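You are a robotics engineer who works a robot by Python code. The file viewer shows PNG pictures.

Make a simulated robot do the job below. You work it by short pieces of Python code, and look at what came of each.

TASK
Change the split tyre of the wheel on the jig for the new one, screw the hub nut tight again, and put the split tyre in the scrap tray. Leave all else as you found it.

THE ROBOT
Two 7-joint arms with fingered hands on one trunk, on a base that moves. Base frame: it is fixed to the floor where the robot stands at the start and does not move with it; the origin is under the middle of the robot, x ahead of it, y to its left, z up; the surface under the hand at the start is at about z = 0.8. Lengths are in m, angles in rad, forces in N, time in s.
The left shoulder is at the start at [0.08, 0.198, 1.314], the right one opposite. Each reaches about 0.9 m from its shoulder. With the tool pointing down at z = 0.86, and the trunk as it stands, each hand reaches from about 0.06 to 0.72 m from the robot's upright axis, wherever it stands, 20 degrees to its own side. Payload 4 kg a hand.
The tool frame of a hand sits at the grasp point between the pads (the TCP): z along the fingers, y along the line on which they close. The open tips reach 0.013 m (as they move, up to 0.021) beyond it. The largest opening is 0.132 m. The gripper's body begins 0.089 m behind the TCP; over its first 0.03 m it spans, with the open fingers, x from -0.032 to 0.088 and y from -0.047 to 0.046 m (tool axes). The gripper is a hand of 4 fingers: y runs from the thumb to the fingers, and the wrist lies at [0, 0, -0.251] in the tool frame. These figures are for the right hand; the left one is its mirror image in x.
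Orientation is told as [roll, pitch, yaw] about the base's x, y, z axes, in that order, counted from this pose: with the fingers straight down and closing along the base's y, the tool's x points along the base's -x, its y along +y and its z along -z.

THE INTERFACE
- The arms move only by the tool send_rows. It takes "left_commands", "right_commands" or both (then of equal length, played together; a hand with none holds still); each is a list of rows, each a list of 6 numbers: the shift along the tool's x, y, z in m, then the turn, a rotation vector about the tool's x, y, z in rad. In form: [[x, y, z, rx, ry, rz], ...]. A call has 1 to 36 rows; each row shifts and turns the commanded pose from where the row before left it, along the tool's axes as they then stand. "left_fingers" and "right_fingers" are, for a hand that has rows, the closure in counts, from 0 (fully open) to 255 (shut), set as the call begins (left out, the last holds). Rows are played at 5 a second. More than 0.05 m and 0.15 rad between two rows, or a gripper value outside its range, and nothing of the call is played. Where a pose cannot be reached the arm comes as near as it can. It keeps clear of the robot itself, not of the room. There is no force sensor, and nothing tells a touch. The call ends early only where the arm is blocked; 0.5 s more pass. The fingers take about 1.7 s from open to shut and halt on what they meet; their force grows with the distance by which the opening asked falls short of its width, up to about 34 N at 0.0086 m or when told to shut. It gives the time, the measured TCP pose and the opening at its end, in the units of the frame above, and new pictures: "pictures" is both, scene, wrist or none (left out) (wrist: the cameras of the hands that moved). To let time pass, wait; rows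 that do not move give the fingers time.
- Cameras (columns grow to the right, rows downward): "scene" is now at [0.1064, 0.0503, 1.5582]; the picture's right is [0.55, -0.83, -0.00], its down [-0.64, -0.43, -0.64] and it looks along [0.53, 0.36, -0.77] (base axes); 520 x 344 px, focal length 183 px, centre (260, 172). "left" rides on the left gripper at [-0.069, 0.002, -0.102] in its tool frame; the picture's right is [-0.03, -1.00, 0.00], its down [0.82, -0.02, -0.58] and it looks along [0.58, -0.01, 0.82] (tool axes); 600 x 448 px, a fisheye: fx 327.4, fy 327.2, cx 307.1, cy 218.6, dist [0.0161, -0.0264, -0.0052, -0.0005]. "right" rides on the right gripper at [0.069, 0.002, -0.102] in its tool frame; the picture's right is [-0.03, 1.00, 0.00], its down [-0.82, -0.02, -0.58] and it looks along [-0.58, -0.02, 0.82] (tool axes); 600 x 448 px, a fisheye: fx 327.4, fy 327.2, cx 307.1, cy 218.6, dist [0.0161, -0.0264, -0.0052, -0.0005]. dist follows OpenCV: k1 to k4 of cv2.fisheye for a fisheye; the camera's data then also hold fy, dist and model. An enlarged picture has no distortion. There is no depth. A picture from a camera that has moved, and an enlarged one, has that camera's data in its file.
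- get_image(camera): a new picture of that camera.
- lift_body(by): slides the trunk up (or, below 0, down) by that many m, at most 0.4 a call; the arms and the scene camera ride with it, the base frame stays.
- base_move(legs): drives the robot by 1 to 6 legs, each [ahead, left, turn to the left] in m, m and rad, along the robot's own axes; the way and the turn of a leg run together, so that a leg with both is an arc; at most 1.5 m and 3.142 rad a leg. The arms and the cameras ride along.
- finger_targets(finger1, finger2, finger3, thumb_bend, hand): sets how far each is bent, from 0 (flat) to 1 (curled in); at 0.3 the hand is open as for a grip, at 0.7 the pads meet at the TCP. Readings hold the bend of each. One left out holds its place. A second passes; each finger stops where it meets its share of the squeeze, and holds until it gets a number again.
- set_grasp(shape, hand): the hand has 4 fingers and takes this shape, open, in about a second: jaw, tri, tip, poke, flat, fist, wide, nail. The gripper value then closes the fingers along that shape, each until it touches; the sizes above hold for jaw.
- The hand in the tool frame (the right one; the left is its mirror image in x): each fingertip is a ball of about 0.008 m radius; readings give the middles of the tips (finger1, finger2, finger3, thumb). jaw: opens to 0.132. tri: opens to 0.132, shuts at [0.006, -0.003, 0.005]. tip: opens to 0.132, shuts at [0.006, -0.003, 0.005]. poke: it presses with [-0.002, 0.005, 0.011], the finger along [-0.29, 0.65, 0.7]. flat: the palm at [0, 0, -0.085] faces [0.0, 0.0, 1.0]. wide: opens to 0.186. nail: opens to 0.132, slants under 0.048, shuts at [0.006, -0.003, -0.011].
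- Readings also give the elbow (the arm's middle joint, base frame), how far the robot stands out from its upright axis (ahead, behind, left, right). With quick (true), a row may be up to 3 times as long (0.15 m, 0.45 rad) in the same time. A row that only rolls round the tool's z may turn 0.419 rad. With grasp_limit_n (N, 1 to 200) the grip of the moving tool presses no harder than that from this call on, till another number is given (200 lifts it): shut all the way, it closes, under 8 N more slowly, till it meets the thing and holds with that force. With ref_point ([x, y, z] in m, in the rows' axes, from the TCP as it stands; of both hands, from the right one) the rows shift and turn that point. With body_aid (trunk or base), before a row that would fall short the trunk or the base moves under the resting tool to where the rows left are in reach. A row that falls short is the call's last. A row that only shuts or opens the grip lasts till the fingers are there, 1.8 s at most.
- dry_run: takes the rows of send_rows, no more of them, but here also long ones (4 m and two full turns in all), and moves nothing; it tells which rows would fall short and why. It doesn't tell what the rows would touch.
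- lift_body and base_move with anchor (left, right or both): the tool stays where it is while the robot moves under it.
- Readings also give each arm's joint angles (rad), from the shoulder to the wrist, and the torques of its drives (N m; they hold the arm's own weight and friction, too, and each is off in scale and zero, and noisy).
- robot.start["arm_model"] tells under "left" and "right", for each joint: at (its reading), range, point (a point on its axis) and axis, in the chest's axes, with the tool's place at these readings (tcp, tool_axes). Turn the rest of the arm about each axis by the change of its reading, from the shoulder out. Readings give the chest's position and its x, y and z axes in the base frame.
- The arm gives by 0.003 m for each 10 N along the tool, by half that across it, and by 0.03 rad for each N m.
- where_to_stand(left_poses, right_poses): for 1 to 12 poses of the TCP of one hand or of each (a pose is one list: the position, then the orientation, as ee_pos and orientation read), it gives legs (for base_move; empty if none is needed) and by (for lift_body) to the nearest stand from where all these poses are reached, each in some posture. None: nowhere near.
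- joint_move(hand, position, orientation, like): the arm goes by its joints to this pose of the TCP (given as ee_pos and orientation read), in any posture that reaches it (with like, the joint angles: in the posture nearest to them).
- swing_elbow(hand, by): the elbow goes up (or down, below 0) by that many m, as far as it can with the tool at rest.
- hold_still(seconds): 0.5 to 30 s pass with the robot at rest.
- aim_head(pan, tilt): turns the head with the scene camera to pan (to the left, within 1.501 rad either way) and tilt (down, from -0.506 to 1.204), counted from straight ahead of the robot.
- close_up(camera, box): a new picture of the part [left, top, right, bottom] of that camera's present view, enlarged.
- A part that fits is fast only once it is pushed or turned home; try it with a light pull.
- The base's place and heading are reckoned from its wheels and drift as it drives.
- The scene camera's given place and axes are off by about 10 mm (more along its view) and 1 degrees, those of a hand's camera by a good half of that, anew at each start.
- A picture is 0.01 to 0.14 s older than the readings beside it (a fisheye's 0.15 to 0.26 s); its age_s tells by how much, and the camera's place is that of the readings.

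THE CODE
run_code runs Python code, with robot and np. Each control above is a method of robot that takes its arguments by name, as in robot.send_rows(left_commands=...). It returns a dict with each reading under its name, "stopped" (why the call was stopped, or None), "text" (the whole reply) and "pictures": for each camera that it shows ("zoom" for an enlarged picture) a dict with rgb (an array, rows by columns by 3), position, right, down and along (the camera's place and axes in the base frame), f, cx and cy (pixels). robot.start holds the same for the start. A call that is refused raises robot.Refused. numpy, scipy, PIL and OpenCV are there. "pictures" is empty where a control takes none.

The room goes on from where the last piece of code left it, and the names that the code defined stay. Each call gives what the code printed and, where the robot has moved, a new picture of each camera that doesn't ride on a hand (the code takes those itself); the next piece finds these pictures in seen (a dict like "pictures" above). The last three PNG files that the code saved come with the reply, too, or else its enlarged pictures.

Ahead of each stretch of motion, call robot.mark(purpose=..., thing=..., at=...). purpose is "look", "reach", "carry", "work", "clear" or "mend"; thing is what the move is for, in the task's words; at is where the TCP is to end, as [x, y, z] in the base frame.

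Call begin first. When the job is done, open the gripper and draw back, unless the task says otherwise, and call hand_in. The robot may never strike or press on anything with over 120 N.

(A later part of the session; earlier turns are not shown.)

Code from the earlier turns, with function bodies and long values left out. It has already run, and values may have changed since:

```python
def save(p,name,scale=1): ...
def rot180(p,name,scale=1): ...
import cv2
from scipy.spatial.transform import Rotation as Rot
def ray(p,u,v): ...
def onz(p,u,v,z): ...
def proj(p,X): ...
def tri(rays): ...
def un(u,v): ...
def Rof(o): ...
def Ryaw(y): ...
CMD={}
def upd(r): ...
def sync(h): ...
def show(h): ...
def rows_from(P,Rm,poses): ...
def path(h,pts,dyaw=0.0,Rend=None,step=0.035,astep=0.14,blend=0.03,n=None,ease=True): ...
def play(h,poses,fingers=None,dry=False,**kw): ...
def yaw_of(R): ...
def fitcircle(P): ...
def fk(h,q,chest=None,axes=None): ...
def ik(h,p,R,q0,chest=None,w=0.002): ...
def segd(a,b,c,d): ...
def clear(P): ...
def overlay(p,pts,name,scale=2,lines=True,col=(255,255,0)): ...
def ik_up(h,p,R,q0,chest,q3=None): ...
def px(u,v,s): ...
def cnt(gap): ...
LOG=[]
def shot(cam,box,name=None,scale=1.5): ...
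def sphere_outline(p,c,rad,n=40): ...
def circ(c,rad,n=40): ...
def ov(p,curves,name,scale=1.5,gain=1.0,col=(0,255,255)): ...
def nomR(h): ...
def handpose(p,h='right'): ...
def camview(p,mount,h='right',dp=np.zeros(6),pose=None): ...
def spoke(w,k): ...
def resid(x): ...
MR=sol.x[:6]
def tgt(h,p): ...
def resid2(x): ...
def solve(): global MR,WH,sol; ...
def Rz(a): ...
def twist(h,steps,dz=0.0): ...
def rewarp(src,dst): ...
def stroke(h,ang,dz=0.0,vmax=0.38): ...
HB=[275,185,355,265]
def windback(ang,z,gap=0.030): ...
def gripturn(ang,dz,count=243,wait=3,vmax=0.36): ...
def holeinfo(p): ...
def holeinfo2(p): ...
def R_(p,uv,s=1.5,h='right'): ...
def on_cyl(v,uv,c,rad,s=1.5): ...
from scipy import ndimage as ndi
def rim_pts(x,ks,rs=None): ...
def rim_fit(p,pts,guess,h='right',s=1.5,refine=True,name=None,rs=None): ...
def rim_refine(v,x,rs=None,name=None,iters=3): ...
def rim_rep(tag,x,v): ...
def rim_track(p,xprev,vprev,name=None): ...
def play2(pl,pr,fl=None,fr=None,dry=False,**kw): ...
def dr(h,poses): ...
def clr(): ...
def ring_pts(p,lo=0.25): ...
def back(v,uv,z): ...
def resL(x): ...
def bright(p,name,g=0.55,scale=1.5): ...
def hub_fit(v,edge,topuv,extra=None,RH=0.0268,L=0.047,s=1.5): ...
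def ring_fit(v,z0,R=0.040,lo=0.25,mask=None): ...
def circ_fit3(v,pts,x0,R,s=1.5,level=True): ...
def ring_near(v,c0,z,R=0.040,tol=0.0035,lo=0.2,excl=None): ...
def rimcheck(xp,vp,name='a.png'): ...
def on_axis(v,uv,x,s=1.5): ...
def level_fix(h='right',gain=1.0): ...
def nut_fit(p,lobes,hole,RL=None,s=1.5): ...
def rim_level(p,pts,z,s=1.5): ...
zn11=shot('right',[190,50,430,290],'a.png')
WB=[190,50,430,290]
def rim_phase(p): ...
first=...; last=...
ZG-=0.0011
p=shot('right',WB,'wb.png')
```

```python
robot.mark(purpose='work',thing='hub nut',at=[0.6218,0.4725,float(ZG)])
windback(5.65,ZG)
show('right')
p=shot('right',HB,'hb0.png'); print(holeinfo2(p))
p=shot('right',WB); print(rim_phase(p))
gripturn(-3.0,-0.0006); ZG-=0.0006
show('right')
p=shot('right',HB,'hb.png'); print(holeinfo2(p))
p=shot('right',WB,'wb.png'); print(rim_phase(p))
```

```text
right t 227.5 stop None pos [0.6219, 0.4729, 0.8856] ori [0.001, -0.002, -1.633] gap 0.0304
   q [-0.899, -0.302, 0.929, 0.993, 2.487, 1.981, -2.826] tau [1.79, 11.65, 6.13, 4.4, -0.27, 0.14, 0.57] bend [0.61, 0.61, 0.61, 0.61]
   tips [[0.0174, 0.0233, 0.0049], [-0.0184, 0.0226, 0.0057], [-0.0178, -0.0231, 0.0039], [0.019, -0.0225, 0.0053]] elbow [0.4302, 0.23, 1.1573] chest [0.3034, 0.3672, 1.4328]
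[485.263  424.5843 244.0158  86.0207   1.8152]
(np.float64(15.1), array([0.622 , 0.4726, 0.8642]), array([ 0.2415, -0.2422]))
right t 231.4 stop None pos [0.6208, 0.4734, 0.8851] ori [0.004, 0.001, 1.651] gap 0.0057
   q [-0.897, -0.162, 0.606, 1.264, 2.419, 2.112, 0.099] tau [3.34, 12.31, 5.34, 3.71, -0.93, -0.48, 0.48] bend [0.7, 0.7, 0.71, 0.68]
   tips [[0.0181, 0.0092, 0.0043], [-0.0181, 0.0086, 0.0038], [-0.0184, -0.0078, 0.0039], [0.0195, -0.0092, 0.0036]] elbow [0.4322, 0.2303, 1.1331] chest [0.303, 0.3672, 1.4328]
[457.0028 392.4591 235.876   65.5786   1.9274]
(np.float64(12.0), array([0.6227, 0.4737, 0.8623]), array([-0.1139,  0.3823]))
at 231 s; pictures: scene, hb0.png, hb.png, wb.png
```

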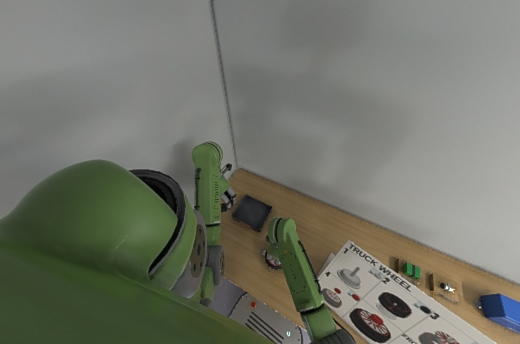

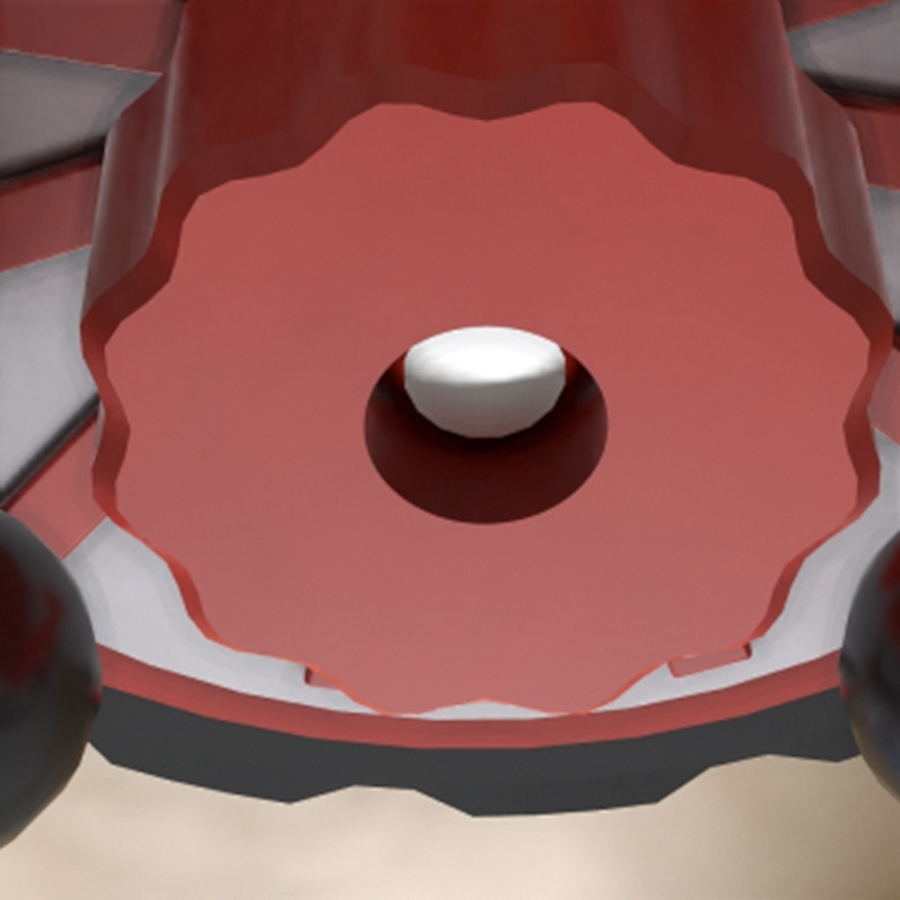

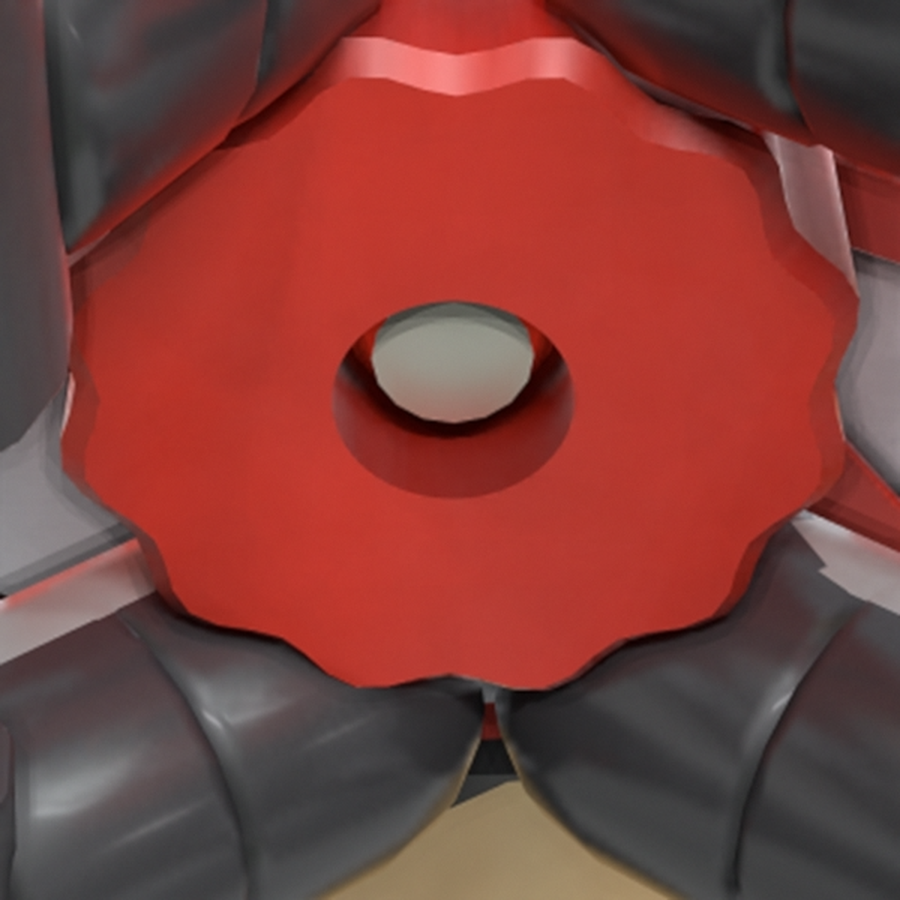

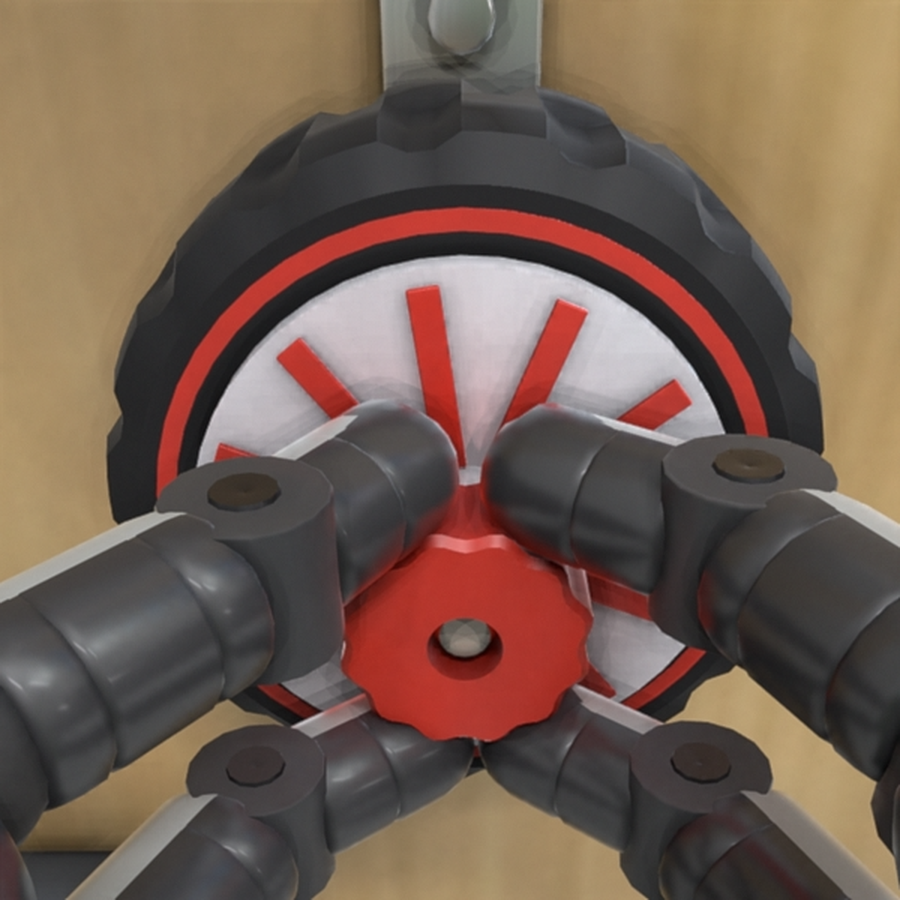

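```python
play('right',twist('right',[-0.12,-0.16,-0.16,-0.16,-0.1],dz=-0.0001))
show('right')
p=shot('right',HB,'hb.png'); print(holeinfo2(p))
p=shot('right',WB,'wb.png'); print(rim_phase(p))
```

```text
right t 232.9 stop None pos [0.6208, 0.4734, 0.8863] ori [-0.004, 0.004, 0.955] gap 0.0059
   q [-0.902, -0.127, 0.534, 1.318, 2.4, 2.136, 0.784] tau [3.78, 10.85, 5.57, 3.53, -0.67, 0.44, 0.7] bend [0.7, 0.69, 0.71, 0.68]
   tips [[0.0178, 0.0084, 0.0033], [-0.0185, 0.0101, 0.0042], [-0.0184, -0.0078, 0.0039], [0.0191, -0.01, 0.0048]] elbow [0.4299, 0.23, 1.1252] chest [0.3035, 0.3674, 1.4328]
[438.6395 389.8191 235.8305  61.42     1.8429]
(np.float64(11.6), array([0.6227, 0.4729, 0.8632]), array([0.028 , 0.2481]))
at 233 s; pictures: scene, hb.png, wb.png
```

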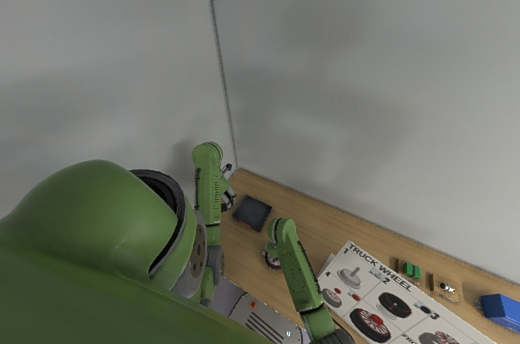

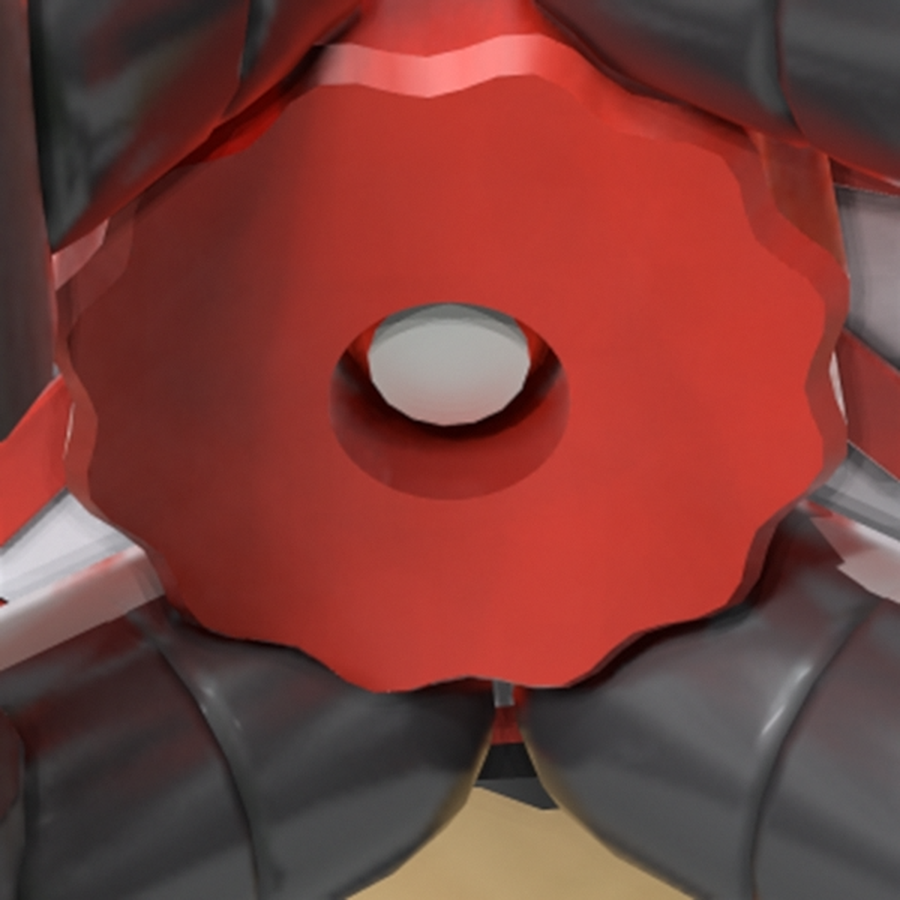

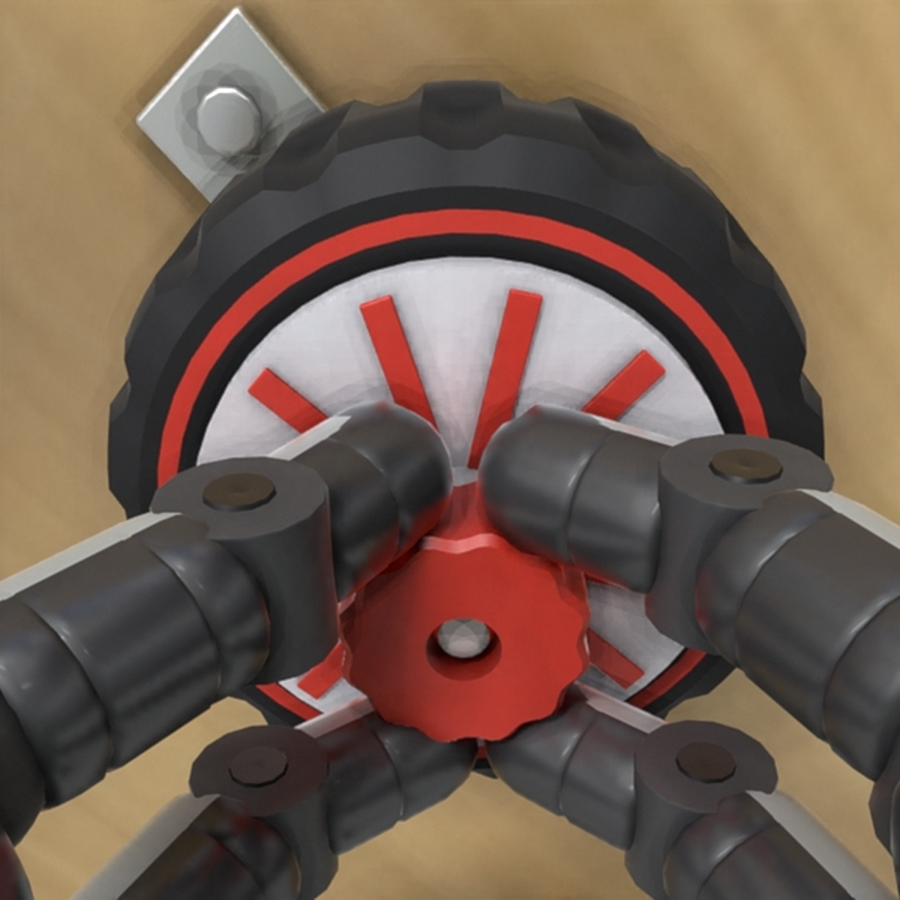

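```python
play('right',twist('right',[-0.08,-0.09,-0.08],dz=0.0))
show('right')
p=shot('right',HB,'hb.png'); print(holeinfo2(p))
p=shot('right',WB,'wb.png'); print(rim_phase(p))
```

```text
right t 234.0 stop None pos [0.6213, 0.4732, 0.8861] ori [-0.001, -0.002, 0.705] gap 0.0059
   q [-0.897, -0.117, 0.506, 1.339, 2.402, 2.14, 1.03] tau [2.81, 11.17, 4.83, 3.59, -0.95, -0.03, 0.78] bend [0.7, 0.69, 0.71, 0.68]
   tips [[0.0181, 0.0088, 0.0043], [-0.0174, 0.0105, 0.0047], [-0.0178, -0.0061, 0.0034], [0.0191, -0.01, 0.0048]] elbow [0.4299, 0.2284, 1.1222] chest [0.3031, 0.3677, 1.4329]
[444.9846 398.6207 234.9984  65.3825   1.9012]
(np.float64(11.2), array([0.6225, 0.4726, 0.8633]), array([-0.0623,  0.2119]))
at 234 s; pictures: scene, hb.png, wb.png
```

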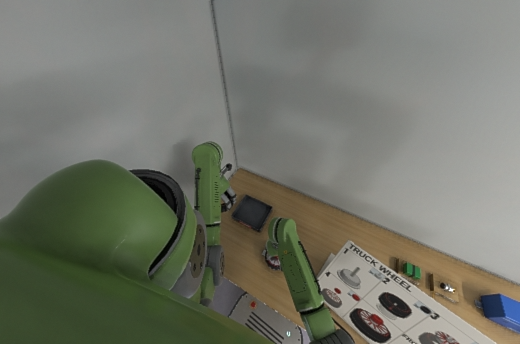

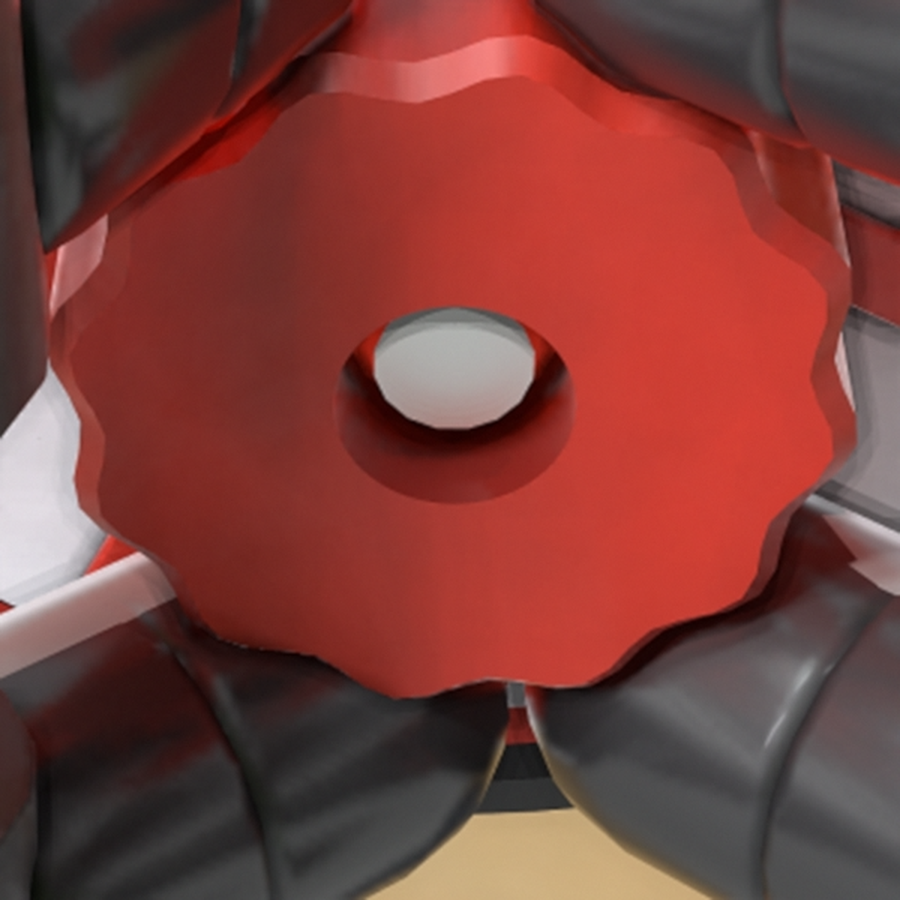

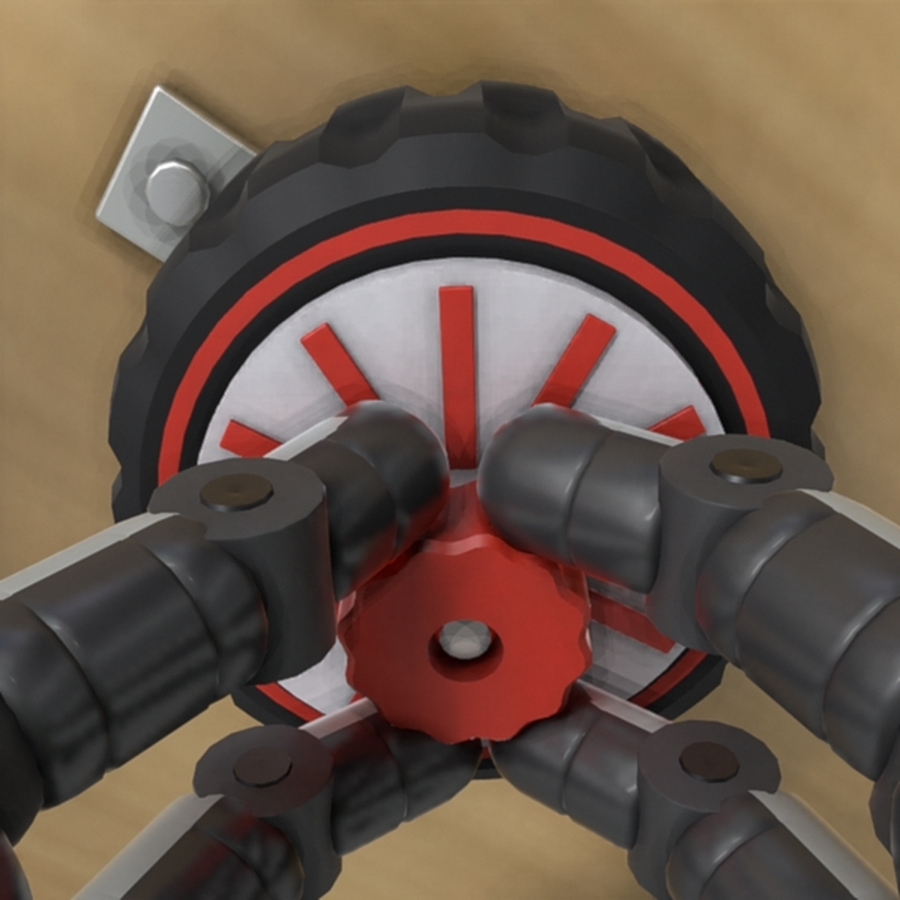

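```python
play('right',twist('right',[-0.08,-0.09,-0.08],dz=0.0))
show('right')
p=shot('right',HB,'hb.png'); print(holeinfo2(p))
p=shot('right',WB,'wb.png'); print(rim_phase(p))
```

```text
right t 235.1 stop None pos [0.621, 0.4753, 0.8851] ori [-0.003, -0.004, 0.455] gap 0.0059
   q [-0.899, -0.106, 0.482, 1.358, 2.395, 2.143, 1.279] tau [2.77, 9.34, 4.54, 3.03, -0.6, 0.47, 0.72] bend [0.69, 0.69, 0.72, 0.68]
   tips [[0.0178, 0.0102, 0.0049], [-0.0174, 0.0105, 0.0047], [-0.0178, -0.0052, 0.0025], [0.0188, -0.0114, 0.0049]] elbow [0.4309, 0.2297, 1.1225] chest [0.3042, 0.3684, 1.433]
[447.9298 388.1722 233.2361  67.7159   1.8692]
(np.float64(10.8), array([0.6219, 0.4734, 0.8629]), array([-0.0838,  0.0297]))
at 235 s; pictures: scene, hb.png, wb.png
```

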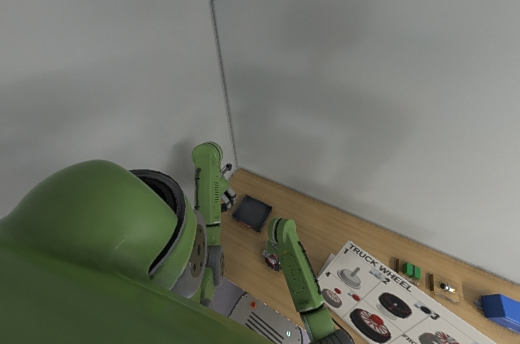

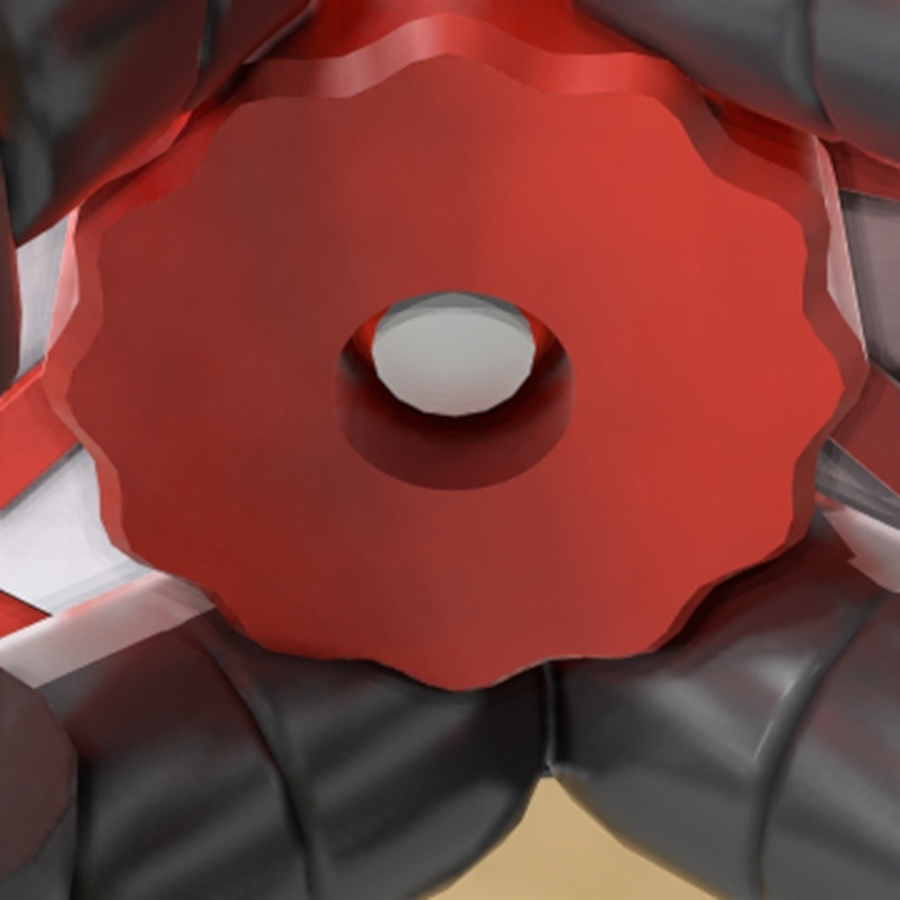

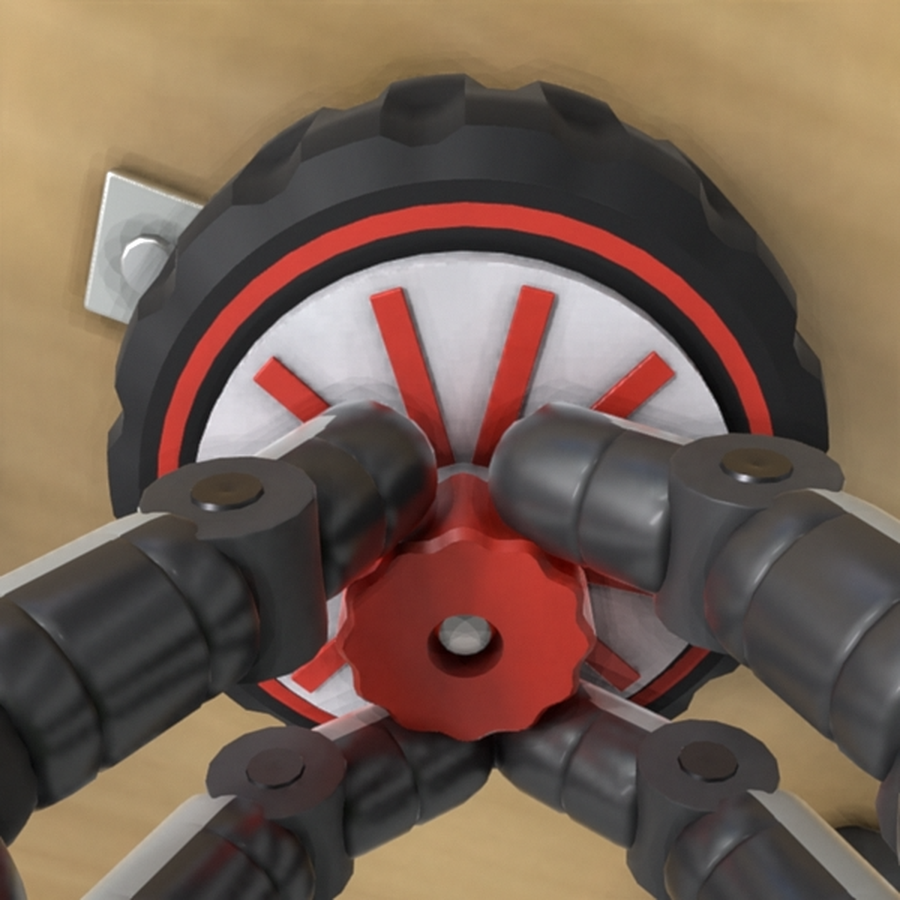

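```python
for i,p in enumerate(LOG):
    if 'ee' in p and np.hypot(p['ee'][0]-0.622,p['ee'][1]-0.472)<0.03 and (i<70 or i>len(LOG)-16):
        print(i,p['rgb'].shape,round(p['f']),np.round(p['ee'],4),round(yaw_of(p['R']),3),np.round(p['tips'][:,1],4))
print(len(LOG))
```

```text
0 (600, 600, 3) 361 [0.612  0.4694 1.0196] 0.003 [ 0.074   0.074  -0.0728 -0.0737]
1 (600, 600, 3) 708 [0.6281 0.4818 0.9249] -0.998 [ 0.0283  0.027  -0.0284 -0.0279]
3 (600, 600, 3) 726 [0.6202 0.471  0.8826] -0.997 [ 0.0291  0.0291 -0.0295 -0.0292]
5 (600, 600, 3) 726 [0.6224 0.4711 0.8829] -0.997 [ 0.0139  0.0138 -0.0135 -0.0157]
6 (600, 600, 3) 726 [0.6221 0.4732 0.8817] 0.57 [ 0.007   0.0013 -0.0044  0.0024]
7 (600, 600, 3) 2238 [0.6221 0.4732 0.8817] 0.57 [ 0.007   0.0013 -0.0044  0.0024]
9 (600, 600, 3) 262 [0.6239 0.4709 0.8821] 0.567 [ 0.0676  0.0621 -0.0654 -0.0696]
10 (600, 600, 3) 2238 [0.6239 0.4709 0.8821] 0.567 [ 0.0676  0.0621 -0.0654 -0.0696]
11 (600, 600, 3) 449 [0.6237 0.4709 0.8816] -0.998 [ 0.0277  0.028  -0.0281 -0.0348]
12 (600, 600, 3) 726 [0.6237 0.4709 0.8816] -0.998 [ 0.0277  0.028  -0.0281 -0.0348]
13 (600, 600, 3) 726 [0.623  0.472  0.8814] -0.998 [ 0.009   0.0055 -0.0072 -0.0097]
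14 (600, 600, 3) 726 [0.6226 0.4709 0.8843] -1.88 [ 0.0099  0.0078 -0.0089 -0.0114]
15 (600, 600, 3) 2238 [0.6226 0.4709 0.8843] -1.88 [ 0.0099  0.0078 -0.0089 -0.0114]
16 (600, 600, 3) 2238 [0.6216 0.4705 0.8819] -1.055 [ 0.0231  0.0231 -0.0229 -0.0228]
17 (600, 600, 3) 2238 [0.622  0.4713 0.8845] -1.633 [ 0.009   0.0072 -0.0092 -0.0099]
18 (600, 600, 3) 726 [0.622  0.4713 0.8845] -1.633 [ 0.009   0.0072 -0.0092 -0.0099]
19 (600, 600, 3) 2238 [0.622  0.4721 0.8859] -1.632 [ 0.0095  0.0091 -0.0098 -0.0096]
20 (600, 600, 3) 726 [0.622  0.4721 0.8859] -1.632 [ 0.0095  0.0091 -0.0098 -0.0096]
21 (600, 600, 3) 2238 [0.6225 0.4716 0.8873] -1.632 [ 0.0107  0.0077 -0.0087 -0.0089]
22 (600, 600, 3) 2238 [0.6223 0.472  0.8896] -1.633 [ 0.0093  0.0083 -0.0093 -0.0089]
23 (600, 600, 3) 726 [0.6223 0.472  0.8896] -1.633 [ 0.0093  0.0083 -0.0093 -0.0089]
24 (600, 600, 3) 2238 [0.6225 0.4711 0.895 ] -1.638 [ 0.0093  0.0083 -0.009  -0.0089]
25 (600, 600, 3) 726 [0.6225 0.4711 0.895 ] -1.638 [ 0.0093  0.0083 -0.009  -0.0089]
35 (600, 600, 3) 699 [0.6207 0.4546 0.8819] -1.638 [ 0.0261  0.0259 -0.0273 -0.0264]
41 (600, 600, 3) 699 [0.6207 0.4547 0.8754] -1.638 [ 0.0261  0.0269 -0.026  -0.0264]
43 (600, 600, 3) 699 [0.6208 0.456  0.8745] -1.638 [ 0.0149  0.0032 -0.0046 -0.0136]
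44 (600, 600, 3) 699 [0.6202 0.4547 0.8811] -1.638 [ 0.0149  0.0056 -0.0047 -0.0156]
47 (600, 600, 3) 653 [0.6202 0.4547 0.8811] -1.638 [ 0.0149  0.0056 -0.0047 -0.0156]
48 (600, 600, 3) 699 [0.6204 0.4564 0.8928] -1.638 [ 0.015   0.0078 -0.0068 -0.0162]
50 (600, 600, 3) 699 [0.6208 0.4583 0.9344] -1.638 [ 0.016   0.01   -0.0114 -0.0171]
65 (600, 600, 3) 464 [0.6241 0.4705 0.9246] -1.297 [ 0.0685  0.0694 -0.0691 -0.0698]
66 (600, 600, 3) 407 [0.6205 0.4721 0.8489] -1.297 [ 0.0685  0.0694 -0.0691 -0.0698]
67 (600, 600, 3) 407 [0.6217 0.4729 0.8502] -1.297 [ 0.0502  0.0487 -0.0521 -0.0517]
68 (600, 600, 3) 407 [0.6198 0.4734 0.8703] -1.295 [ 0.0502  0.0487 -0.0521 -0.0517]
69 (600, 600, 3) 1160 [0.6198 0.4734 0.8703] -1.295 [ 0.0502  0.0487 -0.0521 -0.0517]
136 (600, 600, 3) 708 [0.6205 0.4713 0.8873] -0.998 [ 0.0102  0.0106 -0.0086 -0.0107]
137 (600, 600, 3) 2238 [0.621  0.4723 0.8856] -1.628 [ 0.0225  0.0225 -0.0239 -0.0229]
138 (600, 600, 3) 708 [0.621  0.4723 0.8856] -1.628 [ 0.0225  0.0225 -0.0239 -0.0229]
139 (600, 600, 3) 2238 [0.6221 0.4726 0.8856] -1.003 [ 0.0101  0.0097 -0.0079 -0.01  ]
140 (600, 600, 3) 708 [0.6221 0.4726 0.8856] -1.003 [ 0.0101  0.0097 -0.0079 -0.01  ]
141 (600, 600, 3) 2238 [0.6219 0.4729 0.8856] -1.633 [ 0.0233  0.0226 -0.0231 -0.0225]
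142 (600, 600, 3) 708 [0.6219 0.4729 0.8856] -1.633 [ 0.0233  0.0226 -0.0231 -0.0225]
143 (600, 600, 3) 2238 [0.6208 0.4734 0.8851] 1.651 [ 0.0092  0.0086 -0.0078 -0.0092]
144 (600, 600, 3) 708 [0.6208 0.4734 0.8851] 1.651 [ 0.0092  0.0086 -0.0078 -0.0092]
145 (600, 600, 3) 2238 [0.6208 0.4734 0.8863] 0.955 [ 0.0084  0.0101 -0.0078 -0.01  ]
146 (600, 600, 3) 708 [0.6208 0.4734 0.8863] 0.955 [ 0.0084  0.0101 -0.0078 -0.01  ]
147 (600, 600, 3) 2238 [0.6213 0.4732 0.8861] 0.705 [ 0.0088  0.0105 -0.0061 -0.01  ]
148 (600, 600, 3) 708 [0.6213 0.4732 0.8861] 0.705 [ 0.0088  0.0105 -0.0061 -0.01  ]
149 (600, 600, 3) 2238 [0.621  0.4753 0.8851] 0.455 [ 0.0102  0.0105 -0.0052 -0.0114]
150 (600, 600, 3) 708 [0.621  0.4753 0.8851] 0.455 [ 0.0102  0.0105 -0.0052 -0.0114]
151
at 235 s; pictures: none, as the robot has not moved
```

```python
from PIL import Image
def virt(p,c,half=0.018,n=600):
    # top-down rectification at the nut's top plane, base axes (x up, y left)
    v=camview(p,MR); g=np.linspace(half,-half,n); X,Y=np.meshgrid(g,g,indexing='ij')
    uv=proj(v,np.c_[c[0]+X.ravel(),c[1]+Y.ravel(),np.full(n*n,c[2])]).astype(np.float32)
    return cv2.remap(np.asarray(p['rgb']),uv[:,0].reshape(n,n),uv[:,1].reshape(n,n),cv2.INTER_CUBIC)
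ims=[]
for i in (3,5,7,10,13,150):
    p=LOG[i]; im=np.asarray(p['rgb'])
    if p['f']<1000:
        v=camview(p,MR); 
        # same virtual zoom as HB
        q=LOG[149]; vq=camview(q,MR,pose=(v['e'],v['Rt']))
        # map rays
        Rq=np.c_[q['right'],q['down'],q['along']]; 
        Rt=q['R']; Rrel=Rt.T@Rq
        Rp=p['R'].T@np.c_[p['right'],p['down'],p['along']]
        U,V=np.meshgrid(np.arange(600),np.arange(600)); d=np.stack([(U-q['cx'])/q['f'],(V-q['cy'])/q['f'],np.ones_like(U,float)],-1)@Rrel.T@Rp
        im=cv2.remap(im,(p['cx']+p['f']*d[...,0]/d[...,2]).astype(np.float32),(p['cy']+p['f']*d[...,1]/d[...,2]).astype(np.float32),cv2.INTER_CUBIC)
    ims.append(im)
Image.fromarray(np.vstack([np.hstack(ims[:3]),np.hstack(ims[3:])])).save('cmp.png')
```

```text
at 235 s; pictures: cmp.png
```

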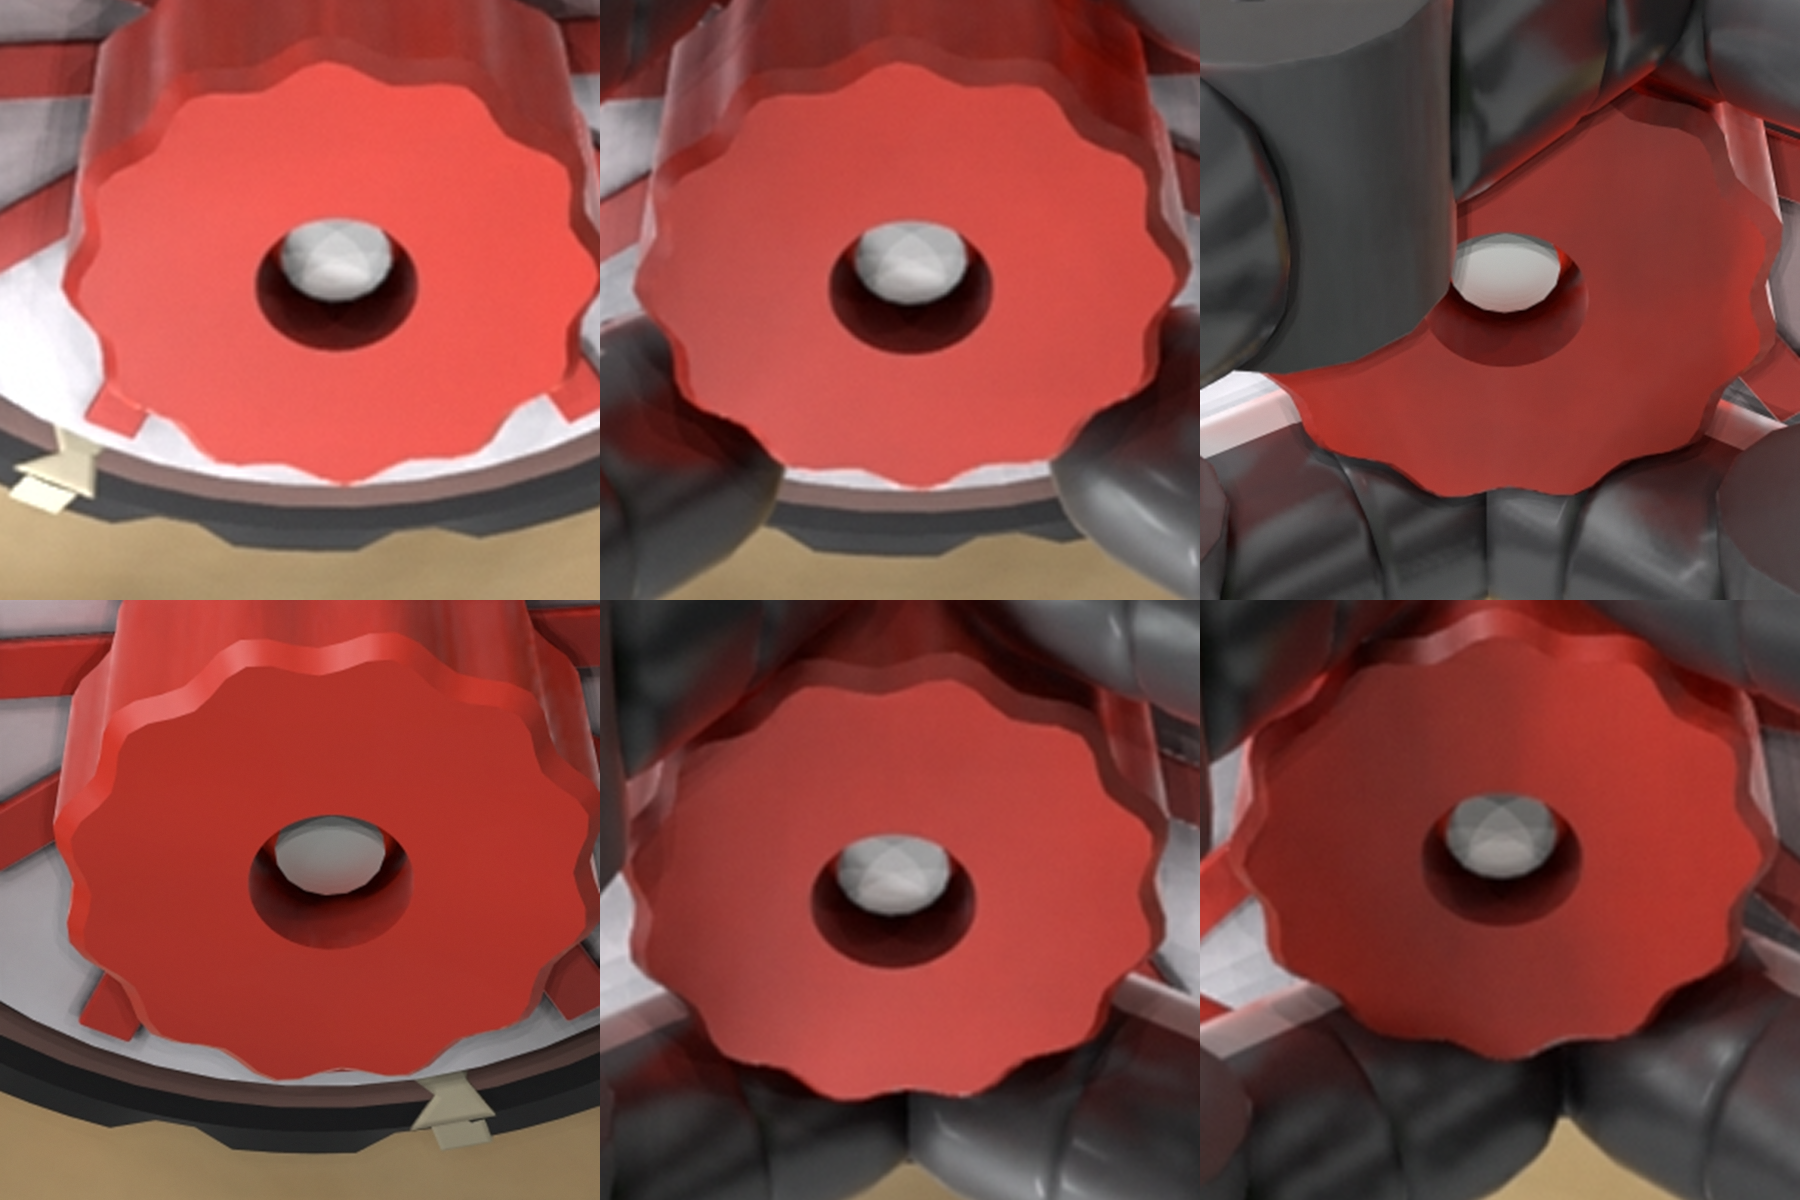

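```python
def virtHB(i):
    p=LOG[i]; im=np.asarray(p['rgb']); q=LOG[149]
    if p['f']>2000: return cv2.GaussianBlur(im,(0,0),1.8)
    Rrel=q['R'].T@np.c_[q['right'],q['down'],q['along']]; Rp=p['R'].T@np.c_[p['right'],p['down'],p['along']]
    U,V=np.meshgrid(np.arange(600),np.arange(600)); d=np.stack([(U-q['cx'])/q['f'],(V-q['cy'])/q['f'],np.ones_like(U,float)],-1)@Rrel.T@Rp
    return cv2.remap(im,(p['cx']+p['f']*d[...,0]/d[...,2]).astype(np.float32),(p['cy']+p['f']*d[...,1]/d[...,2]).astype(np.float32),cv2.INTER_CUBIC)
def depth(i):
    im=virtHB(i).astype(float)
    grey=(im[...,1]>0.7*im[...,0])&(im[...,1]>60); grey[:170]=0; grey[340:]=0; grey[:,:230]=0; grey[:,410:]=0
    ys,xs=np.nonzero(grey); u=int(round(xs.mean())); yb=ys.max(); yt=ys.min()
    g=ndi.gaussian_filter1d(im[:,u-6:u+7].mean(1),0.8,axis=0)
    def peak(s,lo,hi):
        d=np.gradient(s); k=lo+np.argmax(d[lo:hi]); w=np.clip(d[k-4:k+5]-0.3*d[k],0,None); return (np.arange(k-4,k+5)*w).sum()/w.sum()
    s=peak(-g[:,1],yb-8,yb+8); b=peak(g[:,0],yb+35,yb+75); t=peak(g[:,1]-g[:,0],yt-8,yt+8)
    return round((b-s)/(b-t),4),round(b-s,1),round(b-t,1)
for i in (3,5,11,12,13,10,136,138,140,142,144,146,148,150,139,141,143,145,147,149):
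    print(i,LOG[i]['f']>2000,depth(i))
```

```text
3 False (np.float64(0.3856), np.float64(50.7), np.float64(131.6))
5 False (np.float64(0.3825), np.float64(50.9), np.float64(133.0))
11 False (np.float64(0.398), np.float64(52.5), np.float64(132.0))
12 False (np.float64(0.4048), np.float64(54.2), np.float64(134.0))
13 False (np.float64(0.4099), np.float64(54.6), np.float64(133.3))
10 True (np.float64(0.4073), np.float64(54.5), np.float64(133.8))
136 False (np.float64(0.5186), np.float64(67.7), np.float64(130.6))
138 False (np.float64(0.5163), np.float64(67.5), np.float64(130.8))
140 False (np.float64(0.4245), np.float64(55.9), np.float64(131.6))
142 False (np.float64(0.432), np.float64(56.2), np.float64(130.1))
144 False (np.float64(0.3825), np.float64(50.0), np.float64(130.6))
146 False (np.float64(0.373), np.float64(48.6), np.float64(130.4))
148 False (np.float64(0.3732), np.float64(48.9), np.float64(131.0))
150 False (np.float64(0.3693), np.float64(48.5), np.float64(131.4))
139 True (np.float64(0.4329), np.float64(57.2), np.float64(132.1))
141 True (np.float64(0.4398), np.float64(57.9), np.float64(131.6))
143 True (np.float64(0.3866), np.float64(50.8), np.float64(131.5))
145 True (np.float64(0.3799), np.float64(49.9), np.float64(131.5))
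147 True (np.float64(0.382), np.float64(50.2), np.float64(131.3))
149 True (np.float64(0.3765), np.float64(49.9), np.float64(132.6))
at 235 s; pictures: none, as the robot has not moved
```

```python
P,Rm=CMD['right']
play('right',[(P,Rm)]*2+twist('right',[-0.07,-0.08,-0.08,-0.07],dz=0.0),fingers=250)
show('right')
p=shot('right',HB,'hb.png'); print(depth(len(LOG)-1))
p=shot('right',WB,'wb.png'); print(rim_phase(p), depth(len(LOG)-1))
```

```text
right t 237.0 stop None pos [0.621, 0.4755, 0.8848] ori [0.0, -0.001, 0.158] gap 0.0025
   q [-0.899, -0.093, 0.45, 1.379, 2.391, 2.152, 1.571] tau [1.47, 10.06, 4.45, 3.72, -0.19, 1.06, 0.77] bend [0.71, 0.69, 0.73, 0.69]
   tips [[0.0179, 0.0072, 0.004], [-0.0174, 0.0105, 0.0047], [-0.0182, -0.0018, 0.0019], [0.0204, -0.0091, 0.0049]] elbow [0.4314, 0.2314, 1.1221] chest [0.3047, 0.3682, 1.433]
(np.float64(0.3744), np.float64(49.7), np.float64(132.9))
(np.float64(10.6), array([0.6221, 0.473 , 0.8622]), array([-0.1123, -0.1875])) (np.float64(0.3651), np.float64(48.5), np.float64(132.7))
at 237 s; pictures: scene, hb.png, wb.png
```

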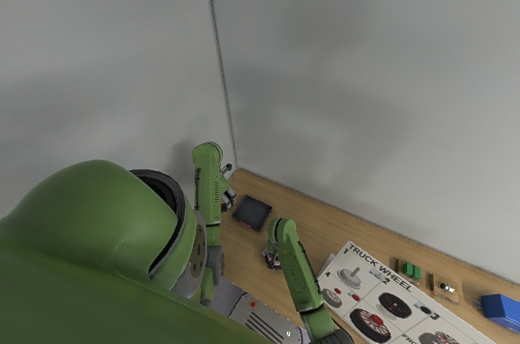

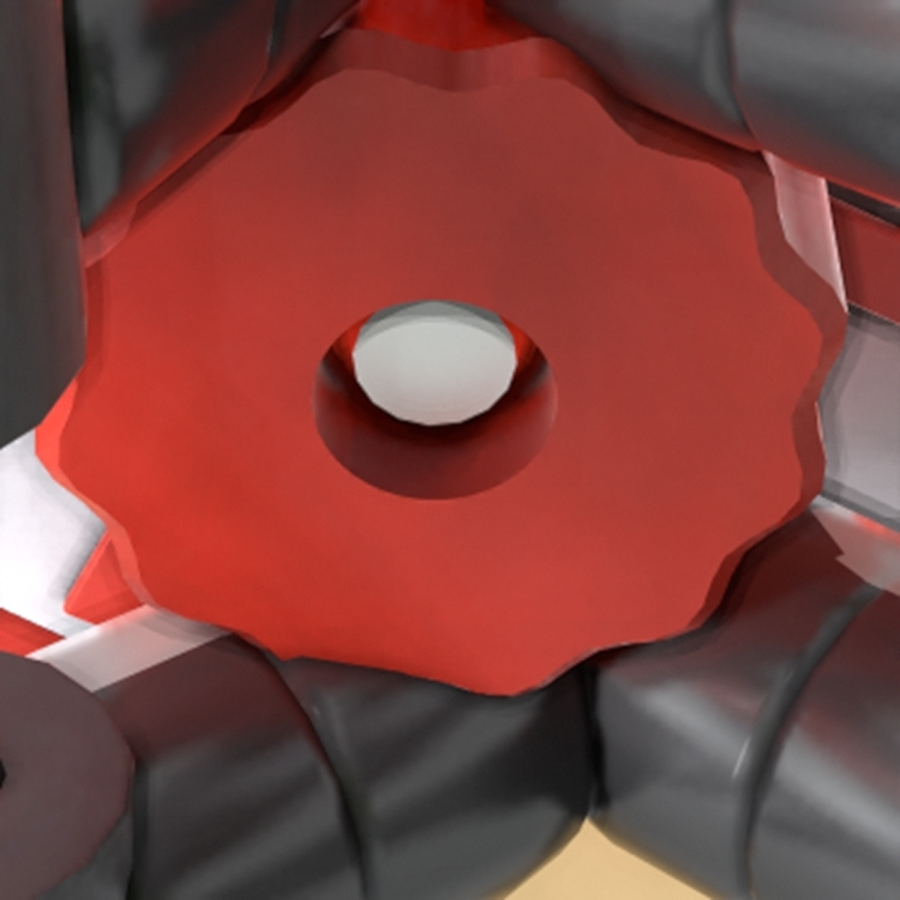

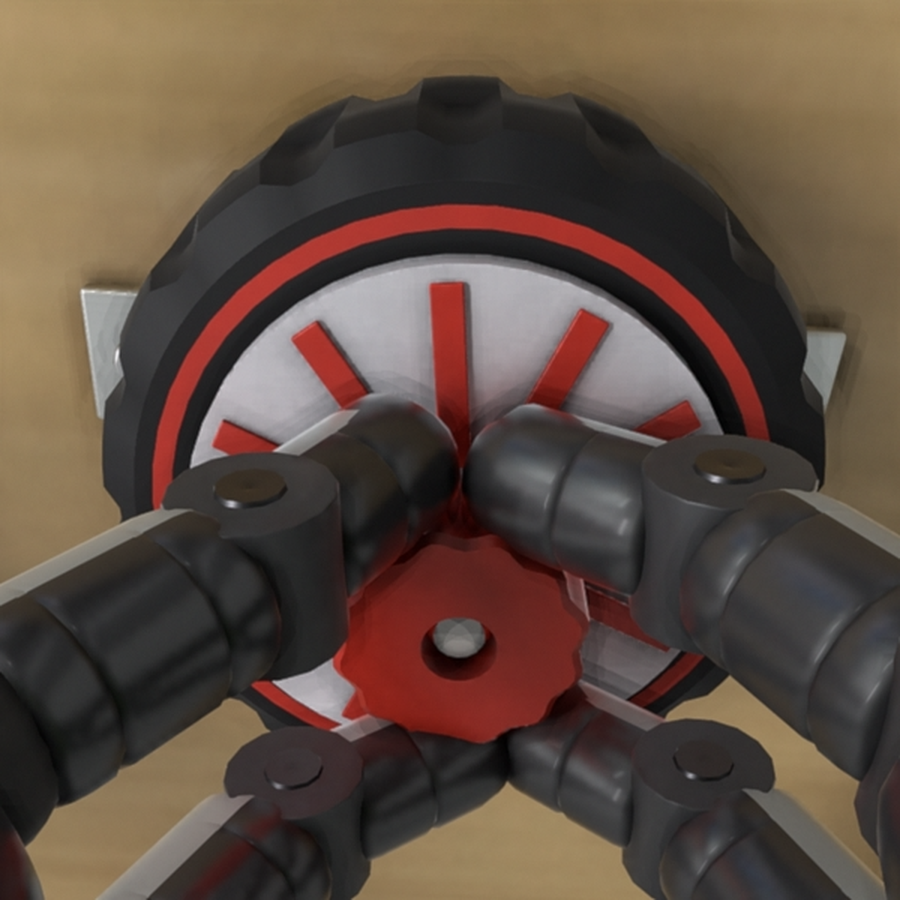

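```python
robot.mark(purpose='clear',thing='hub nut',at=[0.6218,0.4725,0.90])
P,Rm=CMD['right']
play('right',[(P,Rm),(P,Rm),(P+[0,0,0.002],Rm)],fingers=cnt(0.045))
show('right')
p=shot('right',HB,'hb.png'); print(depth(len(LOG)-1))
p=shot('right',WB,'wb.png'); print(rim_phase(p), depth(len(LOG)-1))
p=shot('left',[0,0,600,448],'left.png',1.5)
```

```text
right t 238.7 stop None pos [0.6215, 0.4729, 0.8847] ori [0.001, 0.001, 0.149] gap 0.045
   q [-0.899, -0.091, 0.454, 1.377, 2.388, 2.161, 1.573] tau [1.88, 13.28, 5.63, 3.98, -0.04, 0.01, 0.58] bend [0.56, 0.56, 0.56, 0.56]
   tips [[0.0177, 0.0295, 0.0059], [-0.0179, 0.0306, 0.0051], [-0.0178, -0.0313, 0.0051], [0.0186, -0.0311, 0.0052]] elbow [0.4308, 0.2287, 1.124] chest [0.3022, 0.3679, 1.4318]
(np.float64(0.3812), np.float64(49.6), np.float64(130.2))
(np.float64(13.6), array([0.6228, 0.4723, 0.8627]), array([0.2247, 0.1593])) (np.float64(0.3776), np.float64(48.7), np.float64(129.0))
at 239 s; pictures: scene, hb.png, wb.png, left.png
```

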